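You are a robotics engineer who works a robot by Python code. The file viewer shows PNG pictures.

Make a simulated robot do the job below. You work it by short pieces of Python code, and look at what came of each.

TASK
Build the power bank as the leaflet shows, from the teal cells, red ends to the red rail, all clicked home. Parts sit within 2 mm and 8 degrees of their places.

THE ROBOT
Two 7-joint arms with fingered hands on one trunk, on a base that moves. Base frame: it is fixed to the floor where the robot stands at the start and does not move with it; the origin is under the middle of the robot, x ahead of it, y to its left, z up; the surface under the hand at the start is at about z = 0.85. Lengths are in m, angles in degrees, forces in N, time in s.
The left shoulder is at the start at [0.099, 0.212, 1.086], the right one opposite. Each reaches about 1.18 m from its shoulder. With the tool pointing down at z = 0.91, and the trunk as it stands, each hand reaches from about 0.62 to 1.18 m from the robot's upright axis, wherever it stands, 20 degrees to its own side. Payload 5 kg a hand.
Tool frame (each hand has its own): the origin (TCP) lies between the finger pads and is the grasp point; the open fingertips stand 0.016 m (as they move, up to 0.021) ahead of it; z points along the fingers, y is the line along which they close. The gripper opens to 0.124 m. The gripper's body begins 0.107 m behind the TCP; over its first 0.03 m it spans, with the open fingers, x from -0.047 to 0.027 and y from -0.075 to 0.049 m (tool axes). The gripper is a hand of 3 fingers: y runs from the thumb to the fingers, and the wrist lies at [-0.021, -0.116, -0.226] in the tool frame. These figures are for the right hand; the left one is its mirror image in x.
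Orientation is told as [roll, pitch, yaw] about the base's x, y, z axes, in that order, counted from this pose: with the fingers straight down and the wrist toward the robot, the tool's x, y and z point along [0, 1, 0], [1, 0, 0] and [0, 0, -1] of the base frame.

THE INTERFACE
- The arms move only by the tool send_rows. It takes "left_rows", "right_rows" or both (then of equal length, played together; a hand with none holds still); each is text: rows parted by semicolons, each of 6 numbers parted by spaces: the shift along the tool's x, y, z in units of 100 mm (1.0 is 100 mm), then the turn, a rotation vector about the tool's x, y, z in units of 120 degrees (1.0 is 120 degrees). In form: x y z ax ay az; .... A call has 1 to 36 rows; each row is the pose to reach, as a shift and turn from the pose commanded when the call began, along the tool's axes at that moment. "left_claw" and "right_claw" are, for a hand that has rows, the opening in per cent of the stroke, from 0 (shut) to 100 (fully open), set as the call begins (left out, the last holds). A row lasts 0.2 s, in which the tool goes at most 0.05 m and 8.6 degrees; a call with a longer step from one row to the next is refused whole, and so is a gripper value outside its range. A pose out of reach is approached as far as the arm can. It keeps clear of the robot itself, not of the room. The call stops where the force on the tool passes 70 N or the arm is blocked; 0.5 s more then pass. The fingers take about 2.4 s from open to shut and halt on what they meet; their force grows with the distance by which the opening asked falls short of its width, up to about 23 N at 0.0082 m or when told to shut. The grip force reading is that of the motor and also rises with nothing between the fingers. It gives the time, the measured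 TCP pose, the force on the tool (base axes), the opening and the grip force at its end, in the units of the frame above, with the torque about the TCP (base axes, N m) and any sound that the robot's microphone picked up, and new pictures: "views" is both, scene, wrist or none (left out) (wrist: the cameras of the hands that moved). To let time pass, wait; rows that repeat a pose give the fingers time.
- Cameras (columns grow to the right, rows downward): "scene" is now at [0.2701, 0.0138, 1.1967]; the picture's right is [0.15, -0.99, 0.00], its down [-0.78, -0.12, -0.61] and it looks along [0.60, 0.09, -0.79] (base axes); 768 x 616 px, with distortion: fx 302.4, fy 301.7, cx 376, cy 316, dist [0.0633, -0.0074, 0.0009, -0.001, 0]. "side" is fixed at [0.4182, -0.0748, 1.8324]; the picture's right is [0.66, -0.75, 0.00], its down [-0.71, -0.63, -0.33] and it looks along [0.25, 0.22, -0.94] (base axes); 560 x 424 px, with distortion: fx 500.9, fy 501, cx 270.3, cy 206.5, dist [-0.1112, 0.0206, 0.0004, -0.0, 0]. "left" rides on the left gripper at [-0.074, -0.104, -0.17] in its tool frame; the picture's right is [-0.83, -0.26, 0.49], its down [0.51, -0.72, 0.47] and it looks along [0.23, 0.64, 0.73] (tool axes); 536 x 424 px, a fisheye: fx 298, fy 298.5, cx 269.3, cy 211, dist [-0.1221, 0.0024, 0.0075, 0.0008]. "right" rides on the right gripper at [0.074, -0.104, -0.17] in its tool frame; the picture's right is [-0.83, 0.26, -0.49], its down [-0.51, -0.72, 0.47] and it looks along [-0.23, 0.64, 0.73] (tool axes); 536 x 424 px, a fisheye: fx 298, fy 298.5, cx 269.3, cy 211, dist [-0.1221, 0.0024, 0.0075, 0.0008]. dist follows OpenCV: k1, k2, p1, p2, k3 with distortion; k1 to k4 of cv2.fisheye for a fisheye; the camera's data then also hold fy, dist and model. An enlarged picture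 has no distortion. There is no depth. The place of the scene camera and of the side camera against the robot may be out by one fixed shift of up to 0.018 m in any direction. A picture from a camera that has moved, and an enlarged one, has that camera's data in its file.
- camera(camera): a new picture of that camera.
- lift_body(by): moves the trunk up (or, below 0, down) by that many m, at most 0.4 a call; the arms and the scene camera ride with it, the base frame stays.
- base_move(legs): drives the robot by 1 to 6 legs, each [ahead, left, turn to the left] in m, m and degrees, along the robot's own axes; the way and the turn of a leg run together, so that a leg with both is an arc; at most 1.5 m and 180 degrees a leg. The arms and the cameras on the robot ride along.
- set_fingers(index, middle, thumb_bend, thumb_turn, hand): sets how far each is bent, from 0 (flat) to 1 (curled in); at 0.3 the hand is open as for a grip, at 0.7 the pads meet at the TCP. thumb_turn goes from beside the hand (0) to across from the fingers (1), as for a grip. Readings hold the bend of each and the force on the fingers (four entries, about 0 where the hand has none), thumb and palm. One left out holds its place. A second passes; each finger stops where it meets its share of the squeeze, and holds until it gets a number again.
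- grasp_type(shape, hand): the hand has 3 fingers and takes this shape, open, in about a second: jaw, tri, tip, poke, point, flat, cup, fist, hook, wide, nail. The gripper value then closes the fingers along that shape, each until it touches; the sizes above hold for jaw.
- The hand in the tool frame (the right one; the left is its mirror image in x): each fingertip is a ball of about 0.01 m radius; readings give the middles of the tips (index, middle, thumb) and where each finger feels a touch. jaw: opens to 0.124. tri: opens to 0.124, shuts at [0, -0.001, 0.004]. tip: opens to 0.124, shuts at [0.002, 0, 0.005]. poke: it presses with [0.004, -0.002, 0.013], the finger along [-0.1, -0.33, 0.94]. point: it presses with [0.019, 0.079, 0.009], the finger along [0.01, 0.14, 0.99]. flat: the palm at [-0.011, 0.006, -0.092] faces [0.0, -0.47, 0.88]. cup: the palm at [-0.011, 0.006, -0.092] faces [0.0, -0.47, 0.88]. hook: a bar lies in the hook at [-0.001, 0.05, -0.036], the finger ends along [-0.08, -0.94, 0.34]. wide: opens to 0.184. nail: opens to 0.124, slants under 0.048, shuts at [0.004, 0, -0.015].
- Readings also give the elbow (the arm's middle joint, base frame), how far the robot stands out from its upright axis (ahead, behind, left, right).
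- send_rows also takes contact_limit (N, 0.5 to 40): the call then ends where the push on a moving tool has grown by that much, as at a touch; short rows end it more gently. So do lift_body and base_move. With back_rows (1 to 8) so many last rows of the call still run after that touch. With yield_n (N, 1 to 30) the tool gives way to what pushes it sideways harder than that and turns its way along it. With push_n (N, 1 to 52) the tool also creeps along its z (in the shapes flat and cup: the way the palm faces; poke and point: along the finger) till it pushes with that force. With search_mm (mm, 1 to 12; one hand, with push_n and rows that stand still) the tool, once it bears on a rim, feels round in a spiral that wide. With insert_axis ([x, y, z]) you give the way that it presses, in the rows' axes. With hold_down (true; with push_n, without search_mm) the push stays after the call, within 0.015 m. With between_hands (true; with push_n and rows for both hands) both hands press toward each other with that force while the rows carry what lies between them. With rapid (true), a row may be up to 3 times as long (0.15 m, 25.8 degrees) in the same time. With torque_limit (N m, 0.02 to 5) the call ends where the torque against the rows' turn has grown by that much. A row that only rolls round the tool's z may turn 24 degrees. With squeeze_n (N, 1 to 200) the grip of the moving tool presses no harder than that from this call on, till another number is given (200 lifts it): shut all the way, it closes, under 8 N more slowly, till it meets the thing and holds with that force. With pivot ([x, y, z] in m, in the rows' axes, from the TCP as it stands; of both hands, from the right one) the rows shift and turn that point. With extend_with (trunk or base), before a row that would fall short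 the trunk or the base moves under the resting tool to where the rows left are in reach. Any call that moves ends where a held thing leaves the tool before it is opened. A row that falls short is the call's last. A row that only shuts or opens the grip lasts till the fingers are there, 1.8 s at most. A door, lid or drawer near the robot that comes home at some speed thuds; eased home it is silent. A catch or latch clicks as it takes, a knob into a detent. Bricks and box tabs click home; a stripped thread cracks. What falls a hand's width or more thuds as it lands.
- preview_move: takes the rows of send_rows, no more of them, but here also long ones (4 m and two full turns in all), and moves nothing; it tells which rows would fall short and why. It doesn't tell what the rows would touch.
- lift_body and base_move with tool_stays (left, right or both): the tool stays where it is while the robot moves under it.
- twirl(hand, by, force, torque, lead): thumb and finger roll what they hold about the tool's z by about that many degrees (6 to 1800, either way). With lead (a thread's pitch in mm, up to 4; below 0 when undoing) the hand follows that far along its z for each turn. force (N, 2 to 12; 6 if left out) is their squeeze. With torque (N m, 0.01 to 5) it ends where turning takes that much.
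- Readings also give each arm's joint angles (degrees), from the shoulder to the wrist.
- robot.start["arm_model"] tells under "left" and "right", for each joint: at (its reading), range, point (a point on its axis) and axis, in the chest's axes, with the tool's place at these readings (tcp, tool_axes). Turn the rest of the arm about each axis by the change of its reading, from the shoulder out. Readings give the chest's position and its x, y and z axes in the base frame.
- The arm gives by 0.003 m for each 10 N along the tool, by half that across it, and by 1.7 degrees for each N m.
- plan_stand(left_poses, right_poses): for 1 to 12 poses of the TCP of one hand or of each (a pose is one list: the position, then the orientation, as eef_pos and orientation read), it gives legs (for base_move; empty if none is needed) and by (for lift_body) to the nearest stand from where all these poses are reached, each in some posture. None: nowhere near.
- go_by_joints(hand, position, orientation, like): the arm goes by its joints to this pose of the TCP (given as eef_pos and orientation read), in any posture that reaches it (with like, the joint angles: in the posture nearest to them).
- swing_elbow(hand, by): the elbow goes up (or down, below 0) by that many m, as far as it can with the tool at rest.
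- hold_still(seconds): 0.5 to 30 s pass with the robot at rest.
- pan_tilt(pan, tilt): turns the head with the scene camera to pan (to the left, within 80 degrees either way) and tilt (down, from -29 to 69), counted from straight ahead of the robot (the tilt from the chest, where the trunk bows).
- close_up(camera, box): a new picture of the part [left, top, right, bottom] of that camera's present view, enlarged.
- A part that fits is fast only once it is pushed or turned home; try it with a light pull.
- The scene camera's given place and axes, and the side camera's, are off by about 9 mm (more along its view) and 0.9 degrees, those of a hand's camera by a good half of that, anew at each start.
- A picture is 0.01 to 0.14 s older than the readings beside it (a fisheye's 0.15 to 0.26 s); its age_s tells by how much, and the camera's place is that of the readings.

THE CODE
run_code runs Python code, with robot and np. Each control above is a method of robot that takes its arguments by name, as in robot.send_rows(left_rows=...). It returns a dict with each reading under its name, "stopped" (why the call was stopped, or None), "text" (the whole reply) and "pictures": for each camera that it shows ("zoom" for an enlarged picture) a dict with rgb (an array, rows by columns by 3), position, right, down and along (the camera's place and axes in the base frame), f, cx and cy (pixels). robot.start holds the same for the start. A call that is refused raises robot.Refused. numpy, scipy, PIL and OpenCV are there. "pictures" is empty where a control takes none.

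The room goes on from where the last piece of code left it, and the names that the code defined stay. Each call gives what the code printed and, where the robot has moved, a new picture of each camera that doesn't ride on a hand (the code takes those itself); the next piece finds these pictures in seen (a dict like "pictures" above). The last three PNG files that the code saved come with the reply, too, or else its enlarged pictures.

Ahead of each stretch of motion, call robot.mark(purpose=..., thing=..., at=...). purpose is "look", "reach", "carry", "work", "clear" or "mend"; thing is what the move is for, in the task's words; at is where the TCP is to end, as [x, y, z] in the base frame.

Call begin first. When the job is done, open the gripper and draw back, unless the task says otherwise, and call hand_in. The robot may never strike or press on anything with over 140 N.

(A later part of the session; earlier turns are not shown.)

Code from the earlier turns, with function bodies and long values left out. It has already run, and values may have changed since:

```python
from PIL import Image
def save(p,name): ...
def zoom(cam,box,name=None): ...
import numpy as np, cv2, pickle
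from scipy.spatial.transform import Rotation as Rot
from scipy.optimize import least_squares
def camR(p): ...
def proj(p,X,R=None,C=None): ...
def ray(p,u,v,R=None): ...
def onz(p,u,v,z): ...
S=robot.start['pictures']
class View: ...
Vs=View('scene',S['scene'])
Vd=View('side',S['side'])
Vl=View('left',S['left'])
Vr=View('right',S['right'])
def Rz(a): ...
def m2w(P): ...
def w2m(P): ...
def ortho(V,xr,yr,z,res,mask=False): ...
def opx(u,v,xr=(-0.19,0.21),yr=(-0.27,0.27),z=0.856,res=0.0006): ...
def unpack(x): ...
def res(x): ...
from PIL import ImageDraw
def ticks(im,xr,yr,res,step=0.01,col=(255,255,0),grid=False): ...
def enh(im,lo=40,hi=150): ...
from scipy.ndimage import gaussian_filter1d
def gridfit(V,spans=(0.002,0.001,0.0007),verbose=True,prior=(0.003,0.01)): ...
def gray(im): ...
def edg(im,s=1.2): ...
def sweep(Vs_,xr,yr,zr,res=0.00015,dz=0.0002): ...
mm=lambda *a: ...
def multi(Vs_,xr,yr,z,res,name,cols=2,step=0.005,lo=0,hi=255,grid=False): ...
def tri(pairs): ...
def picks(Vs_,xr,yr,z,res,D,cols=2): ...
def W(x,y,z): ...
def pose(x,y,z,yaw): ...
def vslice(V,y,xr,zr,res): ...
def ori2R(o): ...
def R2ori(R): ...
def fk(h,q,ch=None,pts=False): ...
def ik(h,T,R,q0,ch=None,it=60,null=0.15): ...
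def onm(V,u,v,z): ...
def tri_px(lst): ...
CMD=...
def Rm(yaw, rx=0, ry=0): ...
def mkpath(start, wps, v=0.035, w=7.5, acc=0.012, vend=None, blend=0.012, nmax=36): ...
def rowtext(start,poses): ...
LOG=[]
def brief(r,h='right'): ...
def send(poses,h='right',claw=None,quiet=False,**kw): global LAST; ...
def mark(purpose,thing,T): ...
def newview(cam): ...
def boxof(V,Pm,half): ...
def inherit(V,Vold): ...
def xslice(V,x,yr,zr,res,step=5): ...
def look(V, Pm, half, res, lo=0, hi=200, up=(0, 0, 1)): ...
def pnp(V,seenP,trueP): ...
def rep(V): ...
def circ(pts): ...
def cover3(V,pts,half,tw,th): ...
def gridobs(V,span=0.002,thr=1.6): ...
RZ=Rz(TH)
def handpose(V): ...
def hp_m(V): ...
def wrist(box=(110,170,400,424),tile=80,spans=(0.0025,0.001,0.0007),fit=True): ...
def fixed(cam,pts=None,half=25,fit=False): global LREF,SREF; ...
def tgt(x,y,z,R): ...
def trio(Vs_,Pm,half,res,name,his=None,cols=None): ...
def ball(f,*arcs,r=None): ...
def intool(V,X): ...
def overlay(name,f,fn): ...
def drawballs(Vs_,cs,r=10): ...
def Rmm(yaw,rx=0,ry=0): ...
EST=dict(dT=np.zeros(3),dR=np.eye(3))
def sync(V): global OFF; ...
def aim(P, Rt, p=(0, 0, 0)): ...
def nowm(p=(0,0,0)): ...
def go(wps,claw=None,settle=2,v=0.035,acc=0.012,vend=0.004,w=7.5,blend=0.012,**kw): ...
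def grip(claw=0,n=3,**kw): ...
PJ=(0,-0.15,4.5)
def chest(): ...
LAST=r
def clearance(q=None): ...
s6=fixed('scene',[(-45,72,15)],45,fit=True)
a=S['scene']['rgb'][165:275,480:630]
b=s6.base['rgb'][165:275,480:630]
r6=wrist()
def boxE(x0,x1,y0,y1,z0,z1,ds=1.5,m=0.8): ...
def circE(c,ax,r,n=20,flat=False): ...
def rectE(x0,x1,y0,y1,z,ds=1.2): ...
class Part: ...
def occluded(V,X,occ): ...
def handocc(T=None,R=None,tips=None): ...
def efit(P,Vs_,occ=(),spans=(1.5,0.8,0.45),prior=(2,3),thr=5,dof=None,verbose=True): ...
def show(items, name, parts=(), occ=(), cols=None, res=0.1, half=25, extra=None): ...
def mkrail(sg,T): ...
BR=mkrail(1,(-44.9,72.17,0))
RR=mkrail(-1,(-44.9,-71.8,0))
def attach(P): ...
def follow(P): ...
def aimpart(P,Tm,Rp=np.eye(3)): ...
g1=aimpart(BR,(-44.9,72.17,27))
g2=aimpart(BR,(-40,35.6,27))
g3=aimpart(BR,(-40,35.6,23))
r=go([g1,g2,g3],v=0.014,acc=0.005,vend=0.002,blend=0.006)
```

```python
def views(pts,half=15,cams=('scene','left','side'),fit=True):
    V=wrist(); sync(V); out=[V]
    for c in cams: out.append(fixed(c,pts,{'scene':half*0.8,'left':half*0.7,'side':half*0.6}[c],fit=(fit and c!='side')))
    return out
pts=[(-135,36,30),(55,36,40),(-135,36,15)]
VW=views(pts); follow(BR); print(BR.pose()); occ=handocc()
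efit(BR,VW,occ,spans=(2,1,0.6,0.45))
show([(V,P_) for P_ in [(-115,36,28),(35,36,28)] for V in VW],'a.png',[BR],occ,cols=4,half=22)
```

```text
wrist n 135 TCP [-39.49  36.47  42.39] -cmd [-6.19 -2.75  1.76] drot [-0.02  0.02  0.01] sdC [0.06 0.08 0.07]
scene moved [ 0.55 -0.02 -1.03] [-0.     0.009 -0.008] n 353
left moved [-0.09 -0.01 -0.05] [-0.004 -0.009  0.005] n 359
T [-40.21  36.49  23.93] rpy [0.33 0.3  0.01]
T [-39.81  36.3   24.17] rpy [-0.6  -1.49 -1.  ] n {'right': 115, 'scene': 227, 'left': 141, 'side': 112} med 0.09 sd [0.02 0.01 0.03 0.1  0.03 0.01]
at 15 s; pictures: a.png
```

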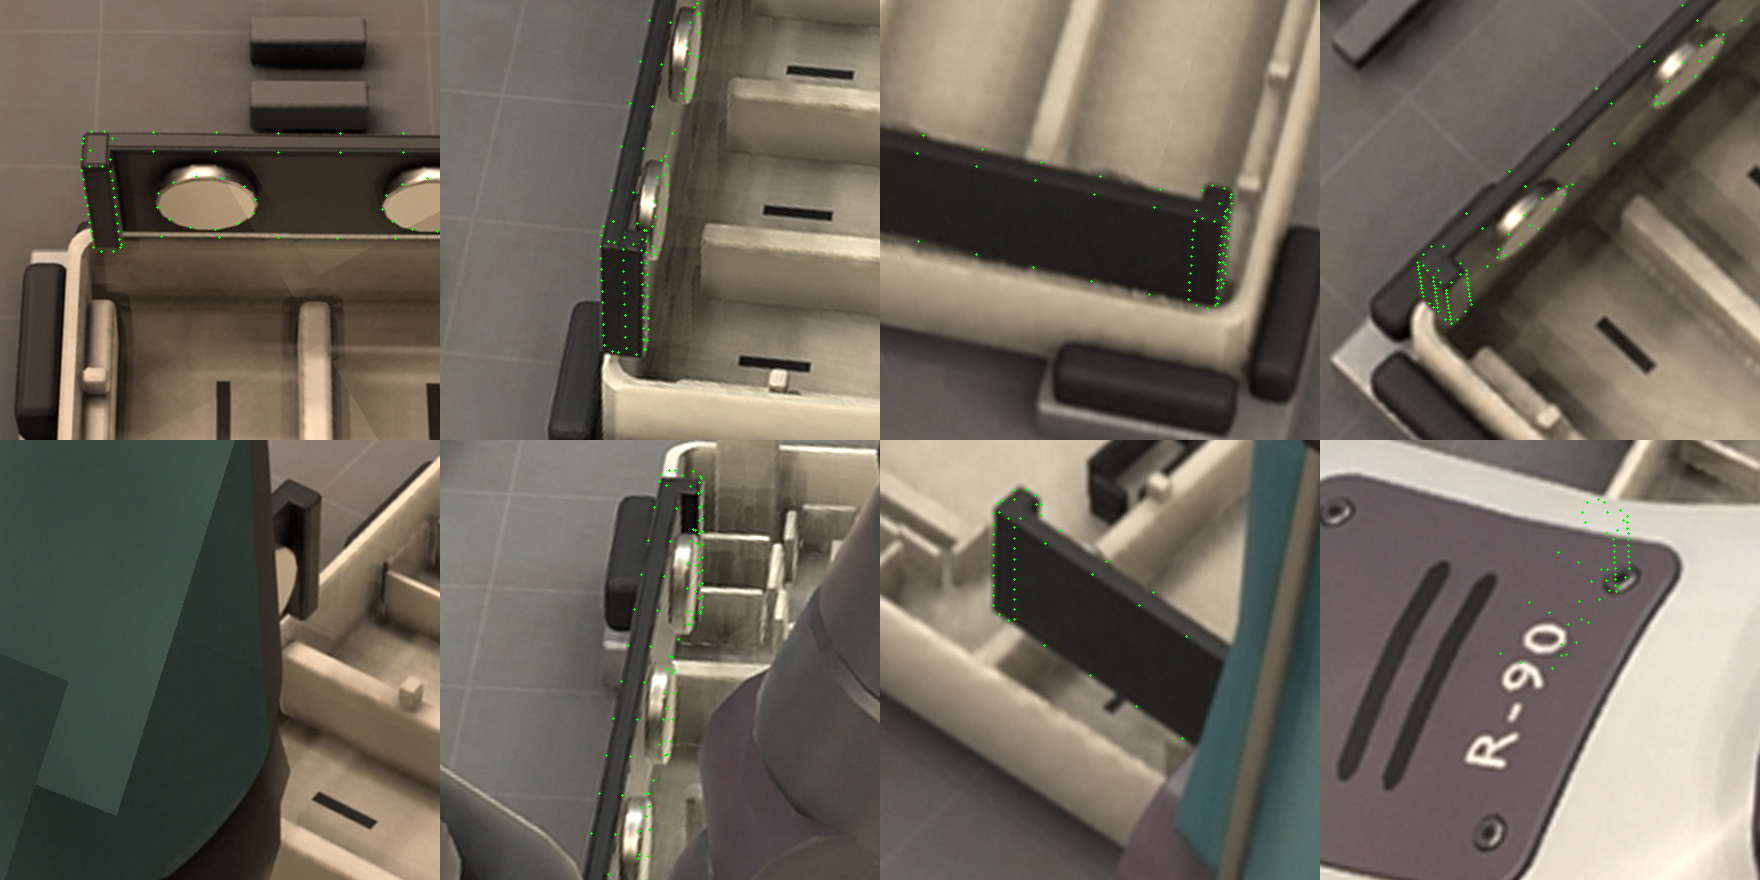

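```python
attach(BR)
r=go([aimpart(BR,(-40,35.6,21.8))],v=0.002,acc=0.001,vend=0.001,w=1)
VW=views(pts,cams=('scene','left')); follow(BR); print(BR.pose()); occ=handocc()
efit(BR,VW,occ,spans=(1,0.6,0.45))
show([(V,P_) for P_ in [(-115,36,26),(35,36,26)] for V in VW],'a.png',[BR],occ,cols=3,half=22)
```

```text
t 16.4 stop None | tcp(m) [-31.8  38.4  38. ] ori [1.4, -4.3, 109.8] F [-0.8, -0.1, 0.5] open 0.0016 grip 7.9 ff [3.8, 2.4, 0.1, 0.0, 6.1, 0.1] | tips [[0.0089, 0.0088, 0.0049], [-0.0154, 0.0086, 0.0045], [-0.0002, -0.0118, 0.0034]]
    ['right_touch: [[0.0088, 0.0006, 0.0039], [-0.0144, 0.0006, 0.0042], [-0.0004, -0.0029, 0.0044]]', "right joints allow a turn about the tool's z of: [190.0, -150.0]"]
wrist n 139 TCP [-38.24  35.88  39.42] -cmd [-5.22 -2.45  1.18] drot [-0.07 -0.04  0.01] sdC [0.05 0.07 0.06]
scene moved [-0.03  0.27  0.01] [-0.014 -0.001 -0.002] n 361
left moved [ 0.1  -0.07  0.05] [0.014 0.009 0.002] n 355
T [-39.    35.89  21.22] rpy [-0.05 -0.07 -0.  ]
T [-39.    36.01  21.22] rpy [ 0.02 -0.08 -0.03] n {'right': 114, 'scene': 158, 'left': 133} med 0.11 sd [0.02 0.02 0.03 0.17 0.02 0.01]
at 16 s; pictures: scene, side, a.png
```

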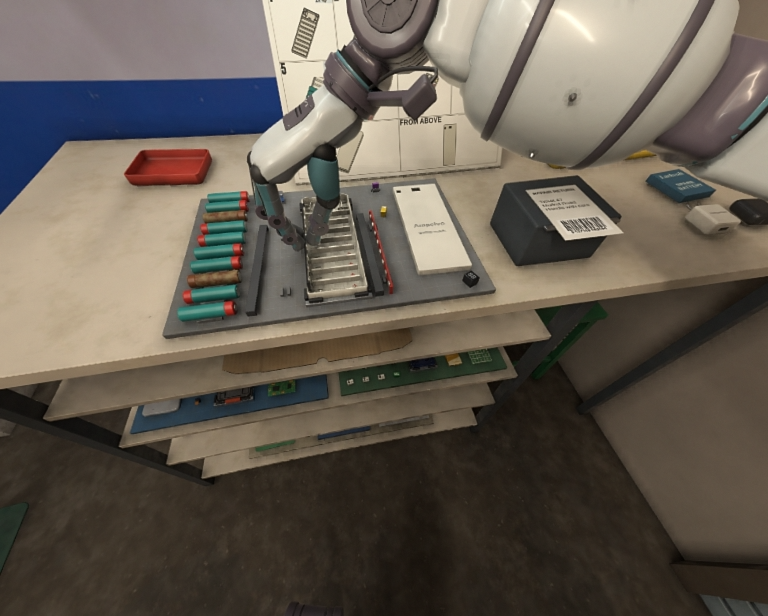

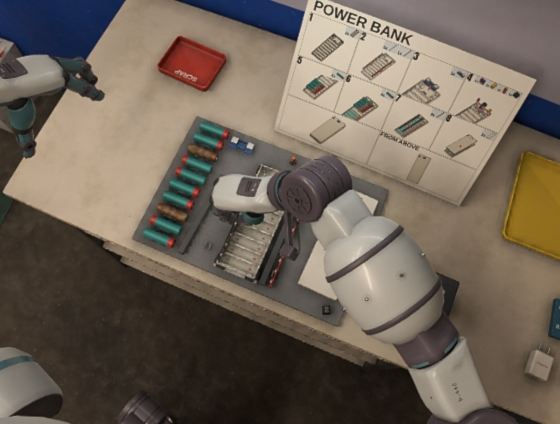

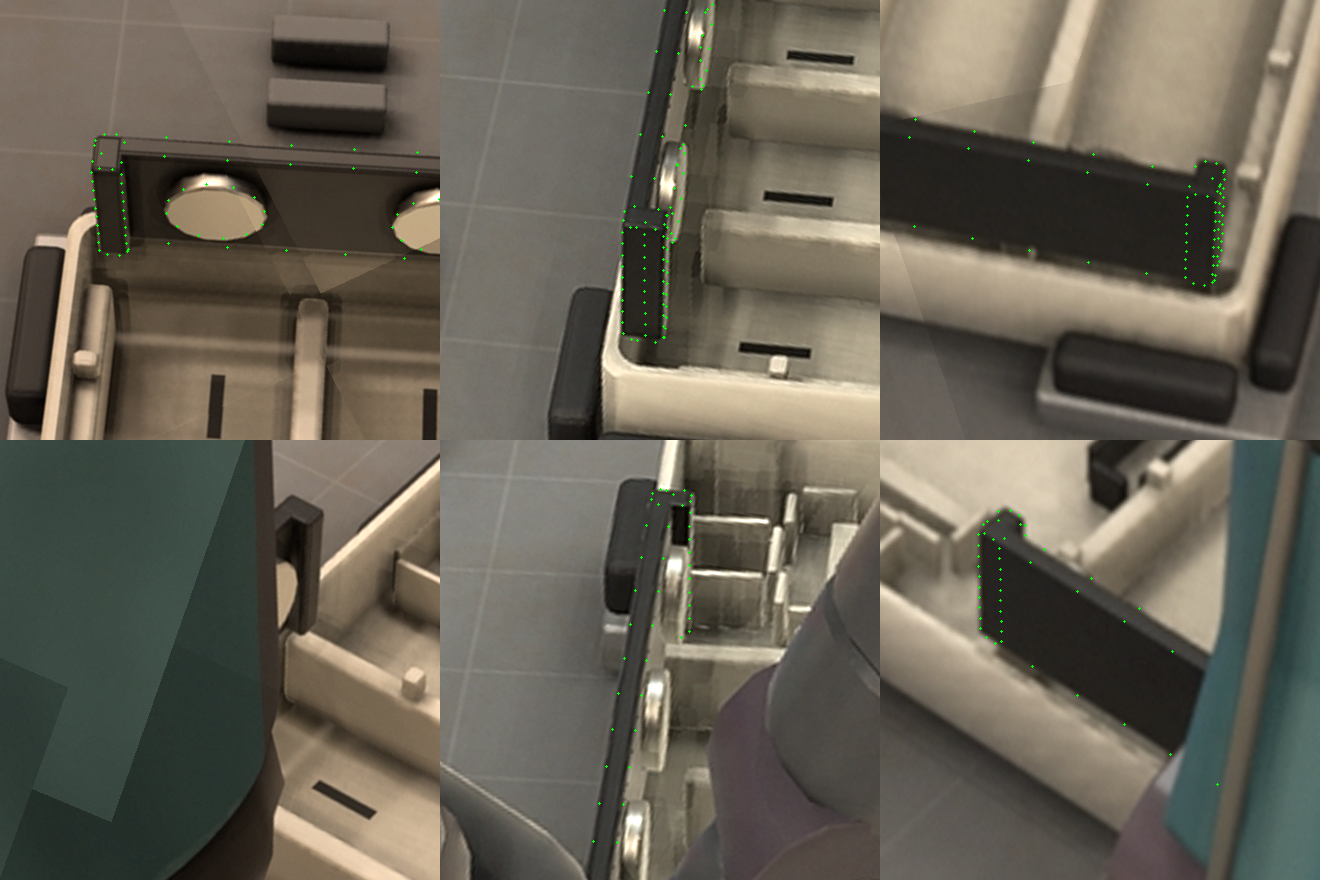

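```python
attach(BR)
r=go([aimpart(BR,(-39.9,35.65,20.6)),aimpart(BR,(-39.9,35.65,13.6))],v=0.002,acc=0.001,vend=0.001,w=1,blend=0,contact_limit=4)
VW=views(pts,cams=('scene','left')); follow(BR); print(BR.pose()); 
TRAYOCC=[(-130.6,90.9,38.3,39.75,6,20),(-130.6,90.9,-39.35,-37.9,6,20),(-130.6,-129.1,-39,39,6,20),(89.4,90.9,-39,39,6,20),(48.8,51.5,-38,38,6,17)]+[(-128.8+22.2*k,-126+22.2*k,-32.4,32.85,6,17) for k in range(8)]
occ=handocc()+TRAYOCC
efit(BR,VW,occ,spans=(1,0.6,0.45))
show([(V,P_) for P_ in [(-115,36,22),(35,36,22)] for V in VW],'a.png',[BR],occ,cols=3,half=22)
```

```text
t 18.1 stop stopped in row 6 (right hand): the force on the tool changed by as much as was asked; the commanded pose now lies on the row's line, as far along as the tool got | tcp(m) [-32.9  37.8  34.3] ori [1.4, -4.3, 109.8] F [0.0, -0.2, -0.2] open 0.0021 grip 8.2 ff [4.3, 2.0, 0.0, 0.0, 6.4, 0.0] | tips [[0.0089, 0.0088, 0.0049], [-0.0158, 0.0089, 0.005], [-0.0003, -0.0111, 0.0031]]
    ['right_touch: [[0.0089, 0.002, 0.0039], [-0.0158, 0.0005, 0.0056], [0.0002, -0.0031, 0.0037]]', "right joints allow a turn about the tool's z of: [190.0, -150.0]", "stopped in row 6 (right hand): the force on the tool changed by as much as was asked; the commanded pose now lies on the row's line, as far along as the tool got"]
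wrist n 137 TCP [-40.52  35.19  35.68] -cmd [-6.62 -2.78  5.06] drot [-0.13 -0.11 -0.06] sdC [0.06 0.08 0.06]
scene moved [-0.02 -0.29 -0.01] [ 0.013 -0.003 -0.003] n 358
left moved [ 0.12  0.24 -0.12] [-0.028  0.011 -0.006] n 359
T [-41.28  35.3   17.49] rpy [-0.06 -0.06 -0.07]
T [-41.03  35.09  17.88] rpy [-1.79 -0.21  0.7 ] n {'right': 113, 'scene': 180, 'left': 116} med 0.12 sd [0.02 0.02 0.03 0.17 0.03 0.01]
at 18 s; pictures: scene, side, a.png
```

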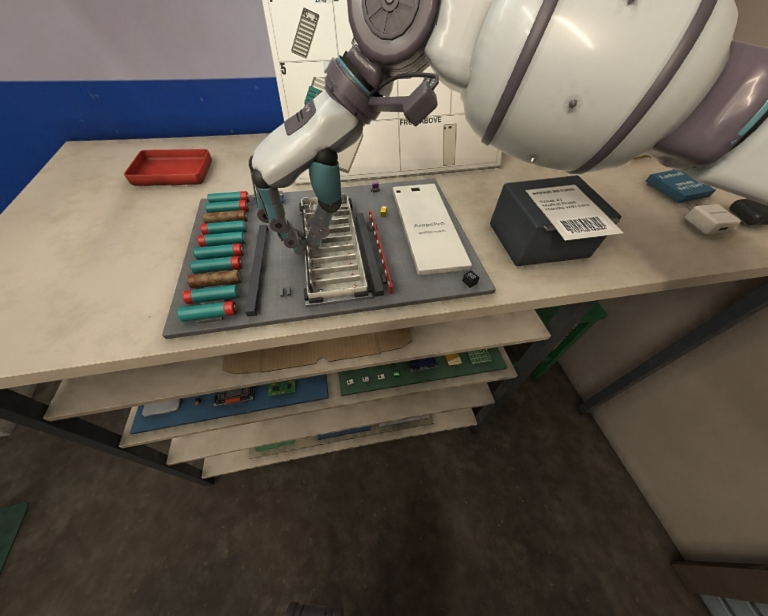

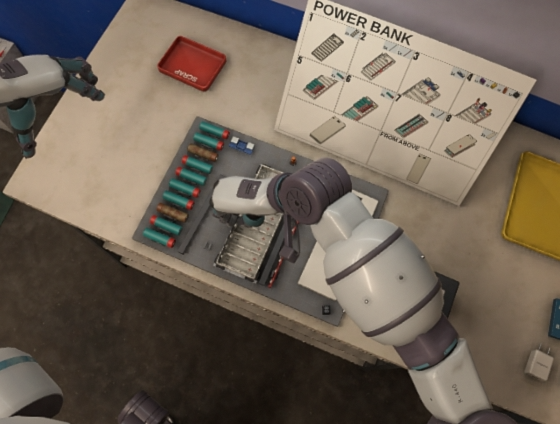

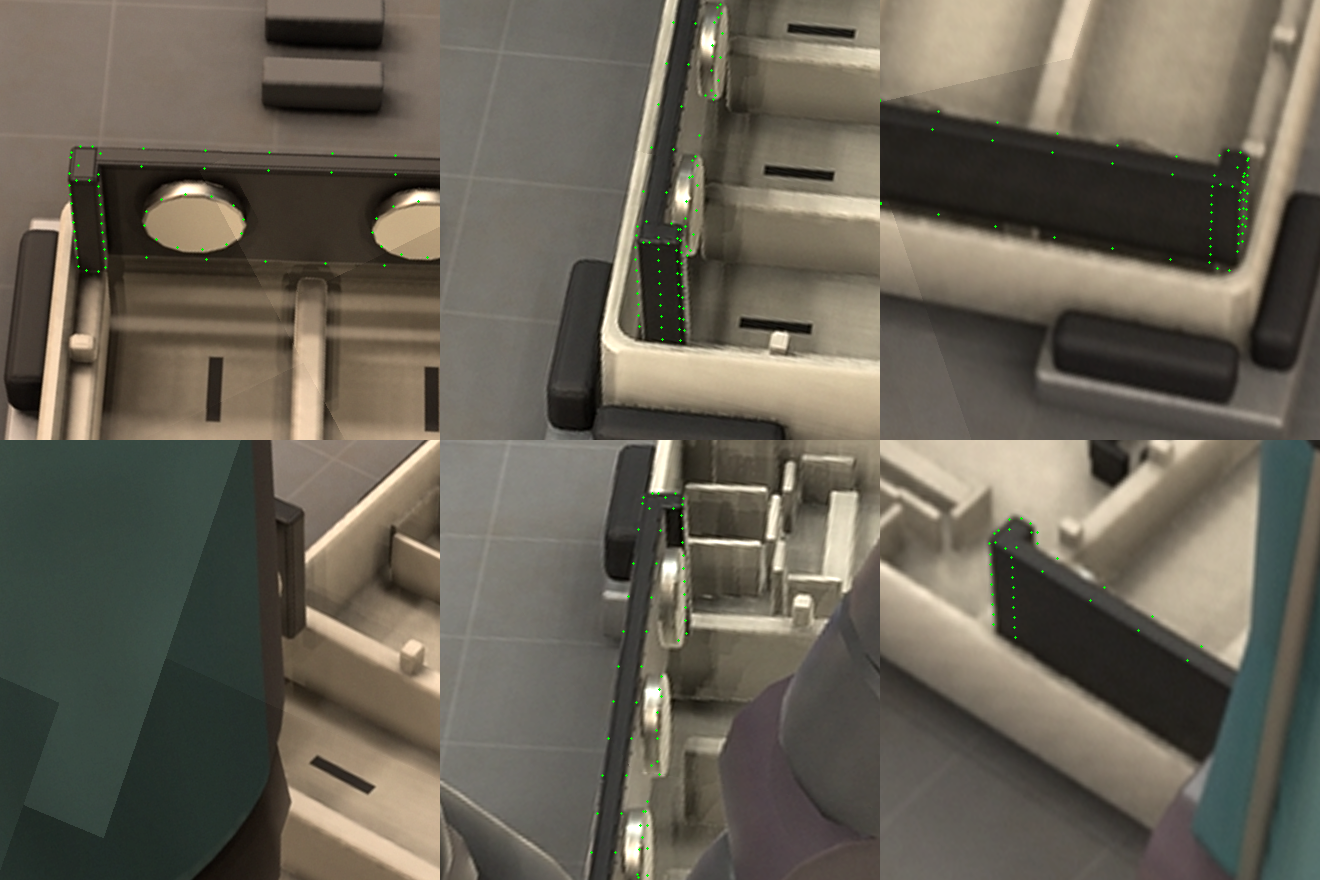

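```python
attach(BR)
r=go([aimpart(BR,(-40.4,35.6,18.0))],v=0.001,acc=0.001,vend=0.001,w=1,blend=0)
VW=views(pts,cams=('scene','left'),fit=False); follow(BR); print(BR.pose()); occ=handocc()+TRAYOCC
efit(BR,VW,occ,spans=(1,0.6,0.45))
show([(V,P_) for P_ in [(-115,36,22),(35,36,22)] for V in VW],'a.png',[BR],occ,cols=3,half=18)
```

```text
t 19.2 stop None | tcp(m) [-33.1  37.4  34.2] ori [1.6, -6.0, 109.0] F [-0.6, -0.1, -0.3] open 0.0026 grip 8.0 ff [4.2, 2.5, 0.0, 0.1, 6.8, 0.0] | tips [[0.0083, 0.0091, 0.0049], [-0.0145, 0.0084, 0.0055], [-0.0002, -0.012, 0.0033]]
    ['right_touch: [[0.0076, 0.001, 0.0045], [-0.0145, 0.0014, 0.0044], [-0.0001, -0.0027, 0.0042]]', "right joints allow a turn about the tool's z of: [190.0, -150.0]"]
wrist n 132 TCP [-39.24  34.66  35.93] -cmd [-6.04 -3.27  5.2 ] drot [-0.22 -0.15  0.04] sdC [0.05 0.08 0.07]
T [-39.81  35.09  18.13] rpy [-0.09 -0.04  0.1 ]
T [-39.58  34.66  18.29] rpy [-1.12 -0.37 -0.4 ] n {'right': 115, 'scene': 221, 'left': 128} med 0.07 sd [0.02 0.01 0.03 0.1  0.02 0.01]
at 19 s; pictures: scene, side, a.png
```

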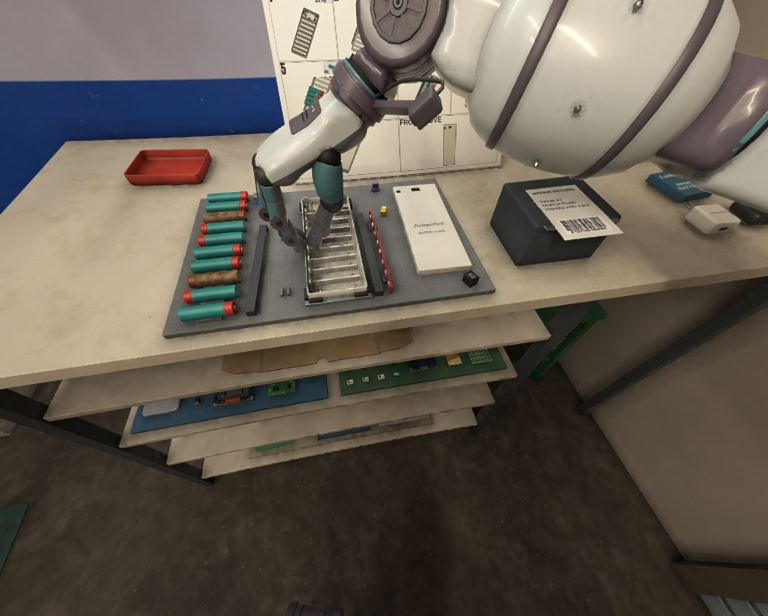

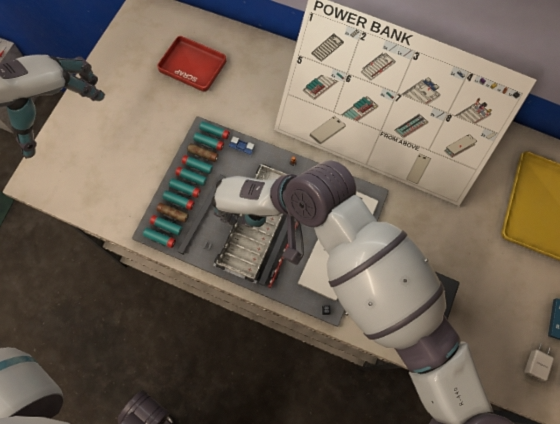

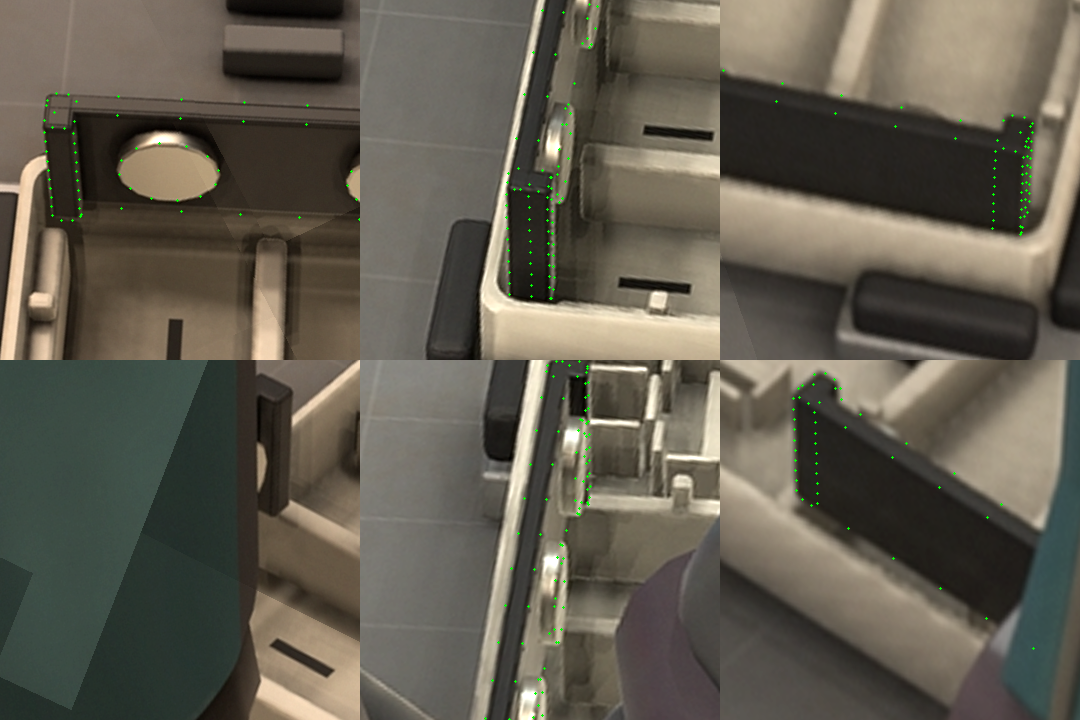

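```python
attach(BR)
Rp=Rot.from_euler('x',-1.1,degrees=True).as_matrix()
r=go([aimpart(BR,(-39.9,35.6,18.0),Rp),aimpart(BR,(-39.9,35.6,13.8),Rp)],v=0.0015,acc=0.001,vend=0.001,w=1,blend=0,contact_limit=5)
VW=views(pts,cams=('scene','left'),fit=False); follow(BR); print(BR.pose()); occ=handocc()+TRAYOCC
efit(BR,VW,occ,spans=(1,0.6,0.45))
show([(V,P_) for P_ in [(-115,36,22),(35,36,22)] for V in VW],'a.png',[BR],occ,cols=3,half=18)
```

```text
t 20.8 stop stopped in row 5 (right hand): the force on the tool changed by as much as was asked; the commanded pose now lies on the row's line, as far along as the tool got | tcp(m) [-32.5  36.9  32.9] ori [2.1, -5.9, 109.1] F [0.1, 0.0, 0.4] open 0.0026 grip 7.9 ff [4.1, 2.7, 0.0, 0.1, 7.5, 0.0] | tips [[0.0083, 0.0091, 0.0049], [-0.0145, 0.0084, 0.0055], [-0.0003, -0.0116, 0.0027]]
    ['right_touch: [[0.0088, 0.0014, 0.0042], [-0.0151, 0.0005, 0.0037], [-0.0001, -0.0038, 0.0042]]', "right joints allow a turn about the tool's z of: [190.0, -150.0]", "stopped in row 5 (right hand): the force on the tool changed by as much as was asked; the commanded pose now lies on the row's line, as far along as the tool got"]
wrist n 134 TCP [-39.37  35.67  34.34] -cmd [-5.96 -3.2   8.1 ] drot [-0.18 -0.04 -0.37] sdC [0.05 0.07 0.06]
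T [-39.86  35.69  16.71] rpy [-1.06  0.11 -0.4 ]
T [-39.76  35.59  16.74] rpy [-1.52 -0.31 -0.07] n {'right': 115, 'scene': 206, 'left': 106} med 0.07 sd [0.02 0.01 0.03 0.12 0.02 0.01]
at 21 s; pictures: scene, side, a.png
```

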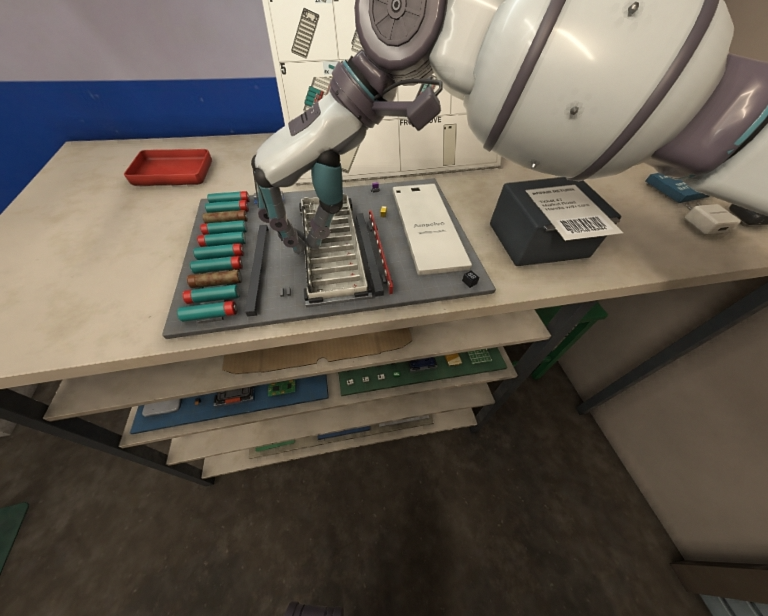

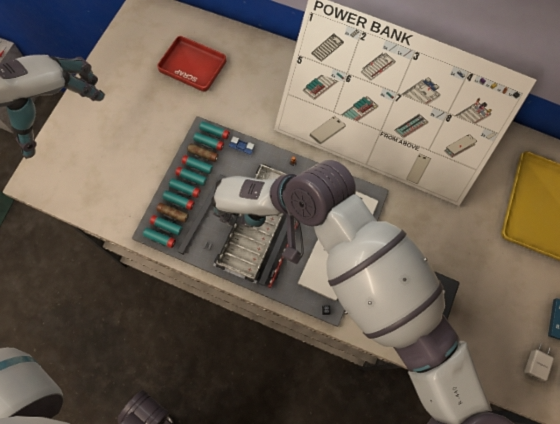

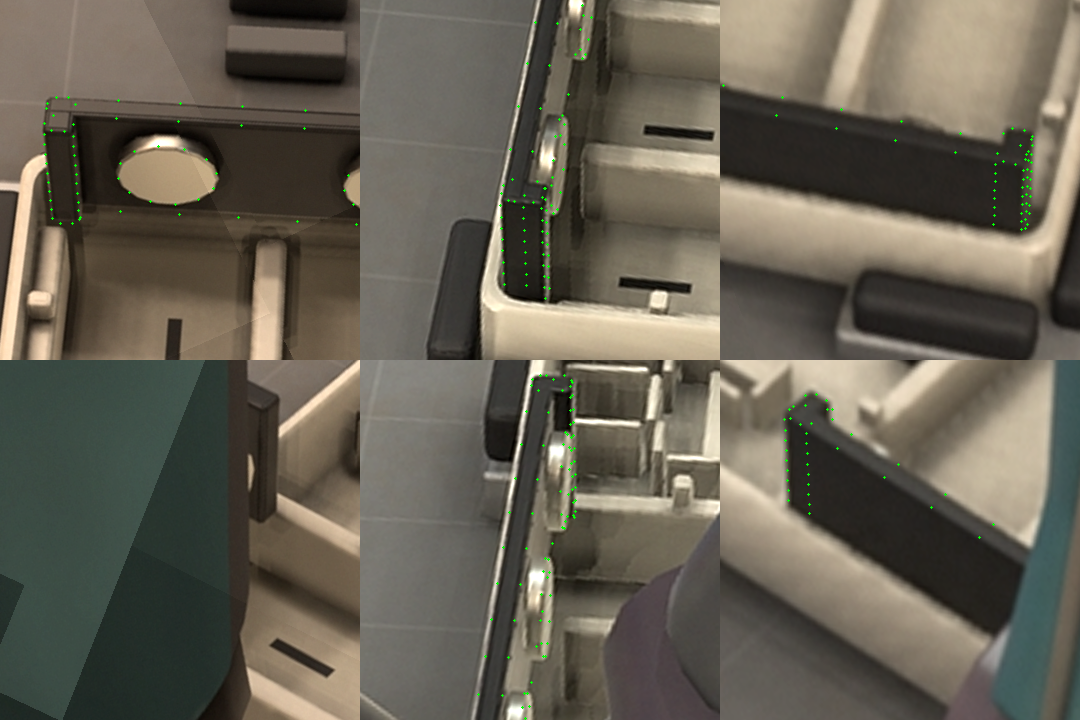

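```python
r=grip(7,4)
VW=views(pts,cams=('scene','left'),fit=False); BR.T=np.array([-40,35.6,8.0]); BR.R=np.eye(3); occ=handocc()+TRAYOCC
efit(BR,VW,occ,spans=(2,1,0.6,0.45))
show([(V,P_) for P_ in [(-115,36,22),(-40,36,25),(35,36,22)] for V in VW],'a.png',[BR],occ,cols=3,half=22)
```

```text
t 22.4 stop None | tcp(m) [-32.5  37.   33. ] ori [2.1, -5.9, 109.1] F [-0.4, 0.4, 0.8] open 0.0087 grip 0.0 ff [0.0, 0.1, 0.0, 0.0, 0.7, 0.1] | tips [[0.0079, 0.0119, 0.005], [-0.0146, 0.0119, 0.0046], [-0.0004, -0.014, 0.0016]]
    ['right_touch: [-, -, [0.0009, -0.0178, 0.0142]]', "right joints allow a turn about the tool's z of: [190.0, -150.0]"]
wrist n 138 TCP [-39.46  35.62  34.44] -cmd [-6.06 -3.24  8.2 ] drot [-0.13 -0.04 -0.38] sdC [0.05 0.07 0.06]
T [-39.64  35.59  12.47] rpy [-0.9  -3.03  0.16] n {'right': 114, 'scene': 180, 'left': 78} med 0.09 sd [0.02 0.01 0.03 0.13 0.02 0.01]
at 22 s; pictures: scene, side, a.png
```

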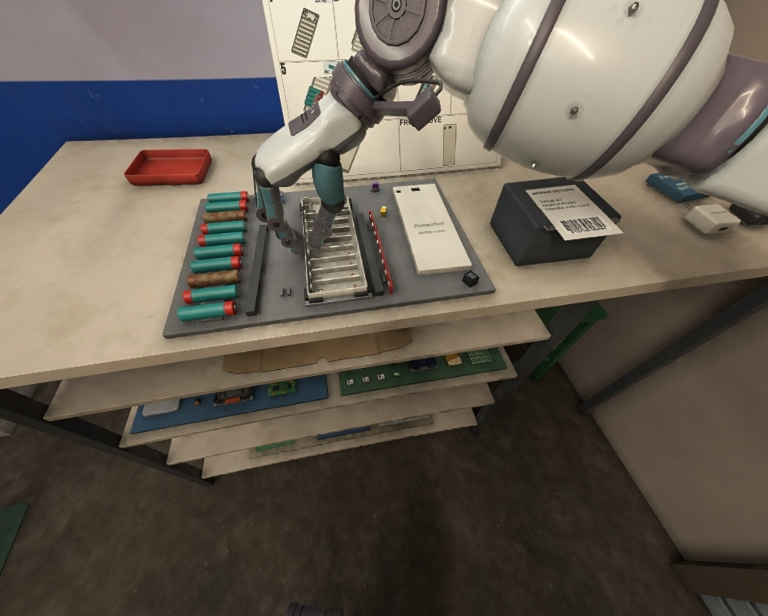

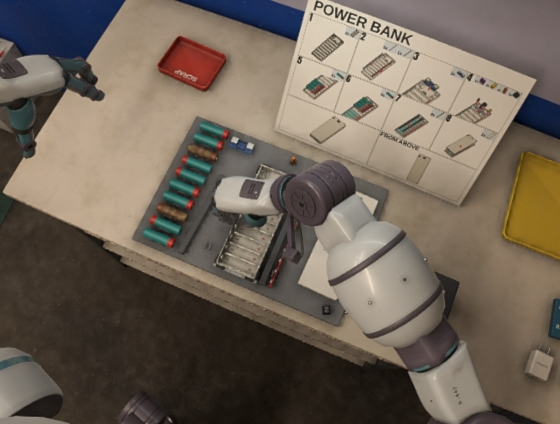

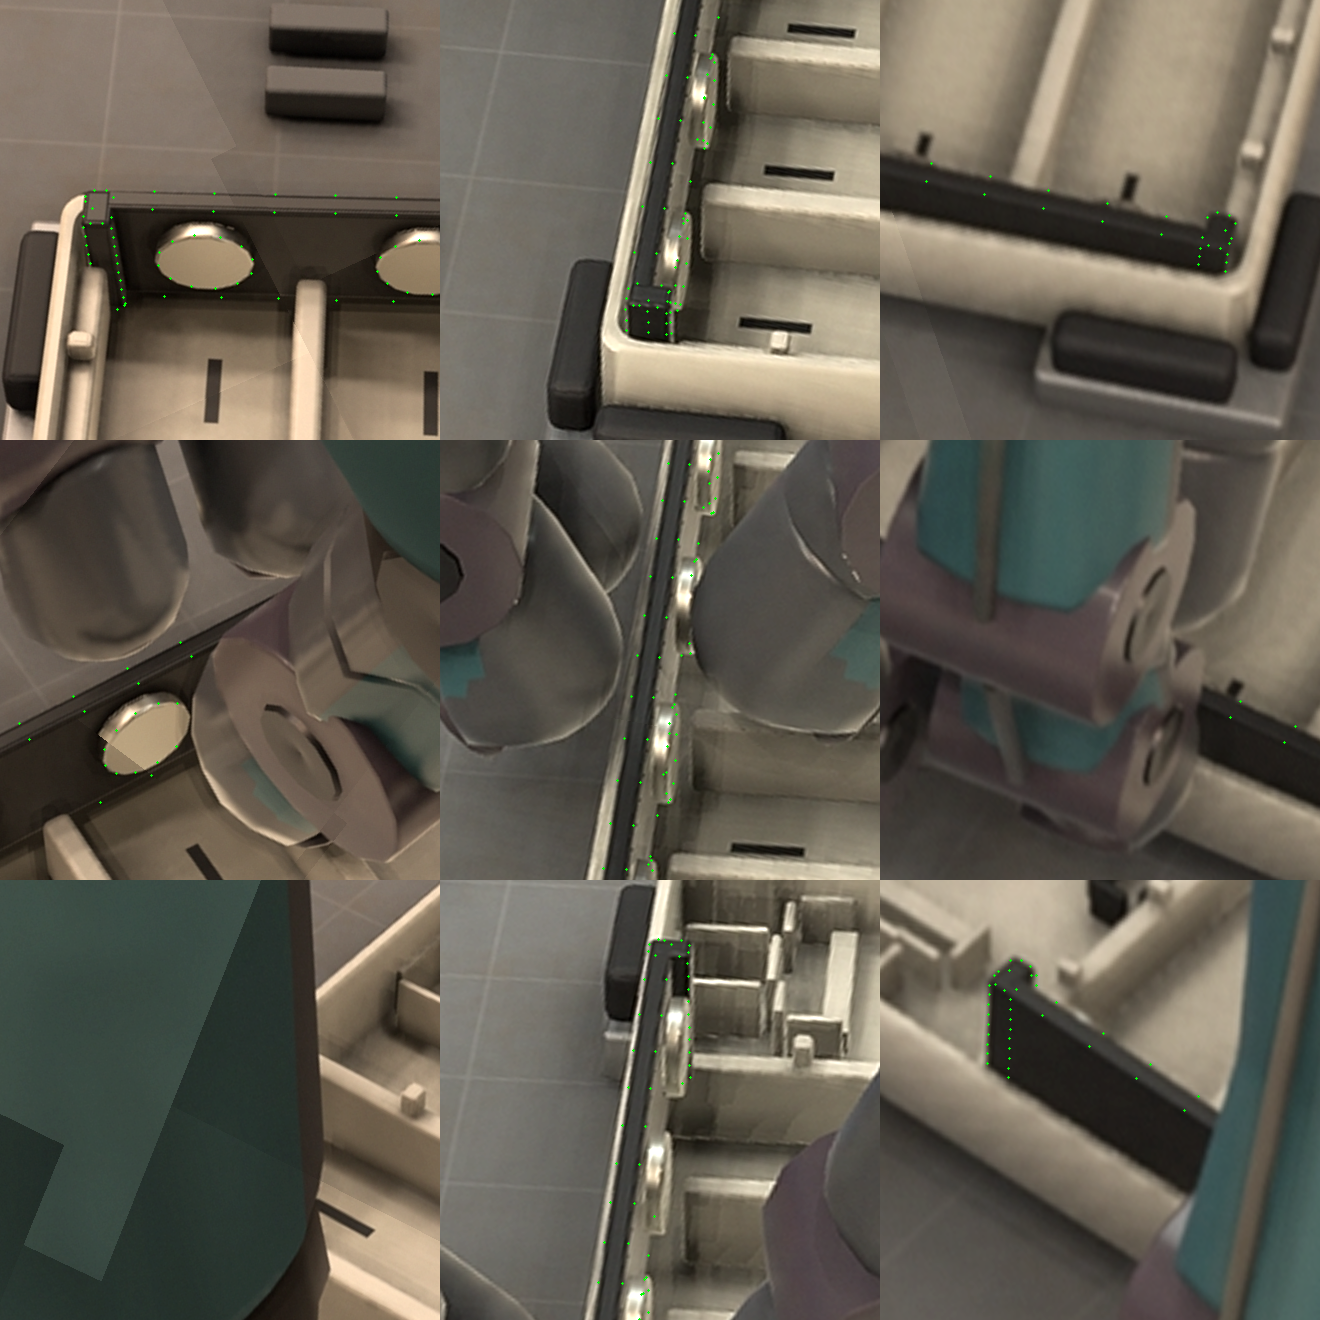

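```python
OFFM=np.array([-6.05,-3.0,1.2]); RDM=np.array([-6.8,-2.9,1.45])
OFF=RZ@OFFM/1000; EST['dR']=np.eye(3)
# the command now lies where the tool got, on the last (vertical) row
CMD['right'][0]=CMD['right'][0]+np.array([0,0,(8.2-1.2)/1000])
STOP={'path':None}; TRUE={'T':None}
def onpath(path,T):
    best=None
    for (a,Ra),(b,Rb) in zip(path[:-1],path[1:]):
        d=b-a; L=d@d
        if L<1e-12: continue
        s=np.clip((T-a)@d/L,0,1); e=np.linalg.norm(a+s*d-T)
        if best is None or e<best[0]: best=(e,a+s*d,Rot.from_rotvec(Rot.from_matrix(Rb@Ra.T).as_rotvec()*s).as_matrix()@Ra)
    return [best[1],best[2]] if best else [path[-1][0].copy(),path[-1][1].copy()]
def send(poses,h='right',claw=None,quiet=False,**kw):
    global LAST
    a={h+'_rows':rowtext(CMD[h],poses)}; start=(CMD[h][0].copy(),CMD[h][1].copy())
    if claw is not None: a[h+'_claw']=float(claw)
    r=robot.send_rows(**a,**kw); LAST=r; STOP['path']=None; TRUE['T']=None
    CMD[h]=[poses[-1][0].copy(),poses[-1][1].copy()]
    Tr=np.array(r[h+'_eef_pos'])+RZ@(RDM-OFFM)/1000
    if 'push_n' in kw:
        z=CMD[h][1][:,2]; STOP['path']=[(CMD[h][0]-z*0.08,CMD[h][1]),(CMD[h][0]+z*0.08,CMD[h][1])]
    elif r['stopped']: STOP['path']=[start]+list(poses)
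    if STOP['path']: CMD[h]=onpath(STOP['path'],Tr)
    LOG.append((h,CMD[h][0].copy(),CMD[h][1].copy(),{k:v for k,v in r.items() if k!='pictures'},kw))
    if not quiet: brief(r,h)
    return r
def brief(r,h='right'):
    print('t',r['time_s'],'| stop:',(r['stopped'] or '')[:150],'| tcp~',(w2m(r[h+'_eef_pos'])*1000+RDM).round(1),'F',r.get(h+'_mean force',r[h+'_ft_force']),'open',r[h+'_opening'],'grip',r[h+'_gripper_force'],'ff',r[h+'_finger forces'],'\n   tips',r[h+'_fingertips'],'touch',r.get(h+'_touch'),'elbow z',r[h+'_elbow'][2],'clear',clearance(r[h+'_joint angles']))
    ex=[l for l in r['text'].split('\n') if not l.startswith(('left_','right_','time_s','trunk','robot x','stands','chest','head','right joints','stopped'))]
    if ex: print('   >>',ex)
def sync(V):
    TRUE['T']=V.T.copy(); TRUE['R']=V.Rh.copy()
    if STOP['path']: CMD['right']=onpath(STOP['path'],V.T-OFF)
def nowm(p=(0,0,0)):
    T,R=(TRUE['T'],TRUE['R']) if TRUE['T'] is not None else (CMD['right'][0]+OFF,EST['dR']@CMD['right'][1])
    return w2m(T+R@np.array(p)/1000)*1000,RZ.T@R
sync(VW[0]); print(nowm()[0])
PF=(-3.7,10.0,14.7)   # underside of the two shut fingers
mark('work','black rail',aim((-38,36.8,24),Rmm(90),PF)[0])
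up=(CMD['right'][0]+[0,0,0.013],CMD['right'][1])
r=go([up],settle=0,v=0.008,acc=0.005,vend=0.005)
r=go([aim((-33,36.8,34),Rmm(90),PF),aim((-33,36.8,31.5),Rmm(90),PF)],claw=0,v=0.004,acc=0.003,vend=0.002,w=3,blend=0.002)
V=wrist(); sync(V); print(nowm(PF)[0])
```

```text
[-39.4646  35.6234  34.4405]
t 23.4 | stop:  | tcp~ [-39.8  35.6  46.6] F [-0.2, -0.4, 0.2] open 0.0086 grip 0.0 ff [0.0, 0.0, 0.0, 0.0, 0.0, 0.0] 
   tips [[0.0087, 0.0137, 0.0057], [-0.0147, 0.0138, 0.0047], [0.0, -0.015, 0.0034]] touch None elbow z 1.0379 clear 64
t 24.8 | stop:  | tcp~ [-37.1  25.1  46. ] F [0.05, 0.14, -0.17] open 0.0001 grip 7.9 ff [0.1, 0.1, 0.1, 0.0, 0.0, 0.0] 
   tips [[0.0083, 0.0073, 0.0052], [-0.0158, 0.0039, 0.0038], [0.0003, -0.0075, 0.0032]] touch None elbow z 1.0598 clear 82
wrist n 179 TCP [-36.58  26.62  45.49] -cmd [-5.93 -3.18  0.49] drot [ 0.14  0.02 -0.18] sdC [0.05 0.08 0.05]
[-32.8574  36.6402  30.8083]
at 25 s; pictures: scene, side, 498_zoom.png, 499_zoom.png, 500_zoom.png
```

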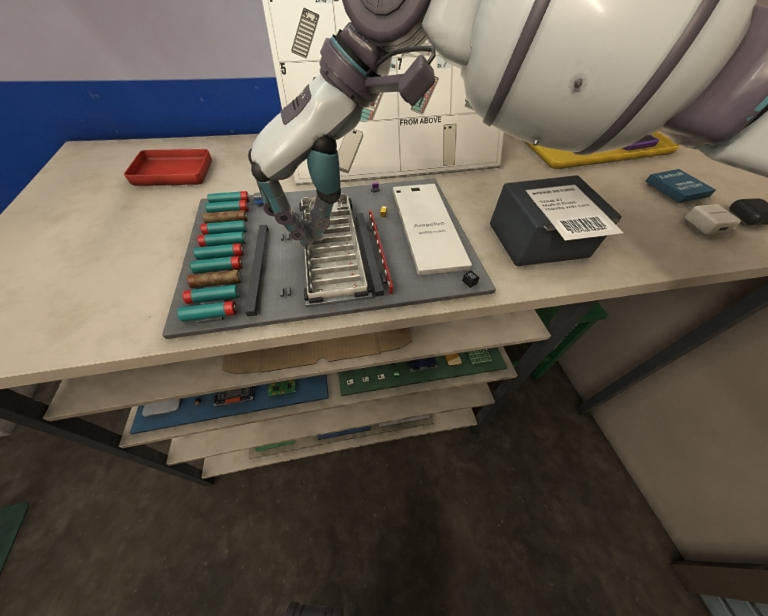

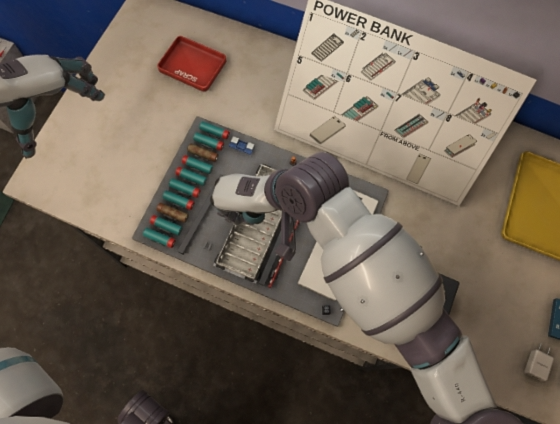

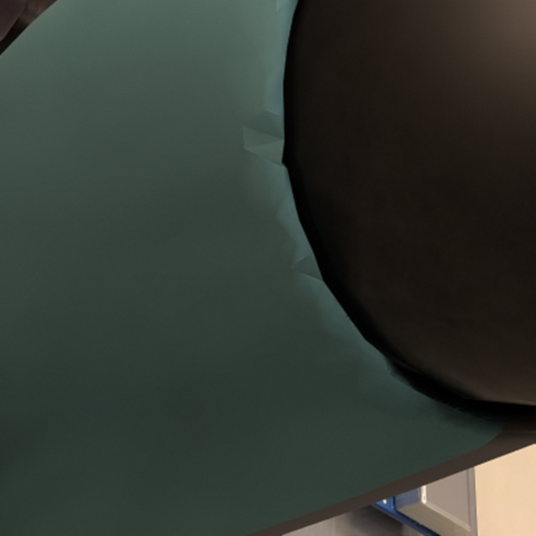

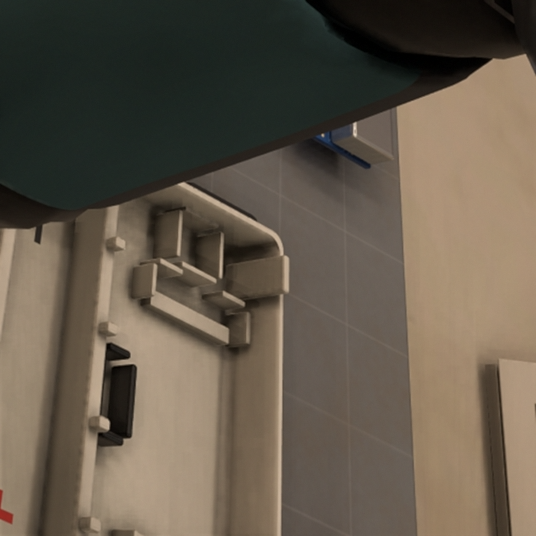

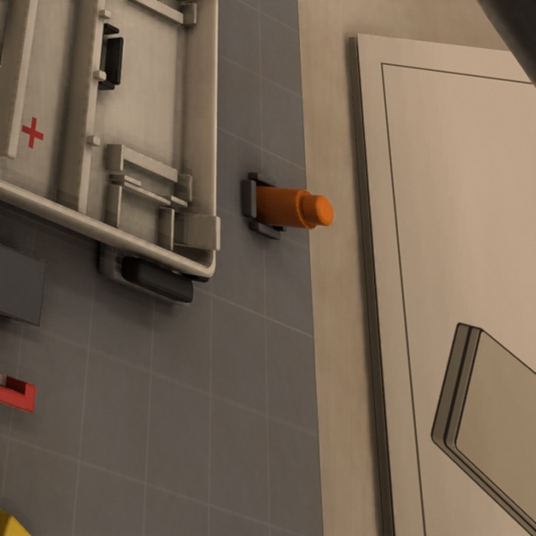

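```python
PF=(-3.7,11.3,14.9)
r=go([aim((-33,36.8,30.5),Rmm(90),PF)],claw=3,v=0.001,acc=0.001,vend=0.001,settle=0)
r=go([aim((-35,36.8,23.0),Rmm(90),PF)],v=0.001,acc=0.001,vend=0.001,contact_limit=10)
VW=views(pts,cams=('scene','left'),fit=False); print(nowm(PF)[0]); occ=handocc()+TRAYOCC
B0=(BR.T.copy(),BR.R.copy()); BR.T=np.array([-40,35.6,8.0]); BR.R=np.eye(3)
efit(BR,VW,occ,spans=(2,1,0.6,0.45))
show([(V,P_) for P_ in [(-115,36,22),(-35,36,25),(35,36,22)] for V in VW],'a.png',[BR],occ,cols=3,half=18)
```

```text
t 26.0 | stop:  | tcp~ [-36.9  25.   45.9] F [-0.3, 0.0, -0.1] open 0.0031 grip 0.0 ff [0.0, 0.0, 0.1, 0.0, 0.0, 0.1] 
   tips [[0.0077, 0.0109, 0.0048], [-0.0163, 0.0113, 0.0057], [0.0008, -0.0136, 0.0037]] touch None elbow z 1.0568 clear 83
t 28.7 | stop:  | tcp~ [-39.4  25.5  38.4] F [0.23, 0.46, 3.02] open 0.0035 grip 0.2 ff [0.0, 2.7, 0.1, 0.0, 0.1, 0.0] 
   tips [[0.0077, 0.0109, 0.0048], [-0.0153, 0.0113, 0.0039], [0.0008, -0.0136, 0.0037]] touch [None, [-0.0101, 0.007, 0.0153], None] elbow z 1.0516 clear 77
wrist n 173 TCP [-39.08  25.26  39.64] -cmd [-6.43 -3.24  2.94] drot [ 0.2  -0.06 -0.17] sdC [0.06 0.09 0.05]
[-35.3266  36.5966  24.78  ]
T [-40.9   35.48   7.7 ] rpy [ 1.73  0.01 -0.03] n {'right': 107, 'scene': 75, 'left': 71} med 0.10 sd [0.03 0.02 0.04 0.26 0.03 0.02]
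at 29 s; pictures: scene, side, a.png
```

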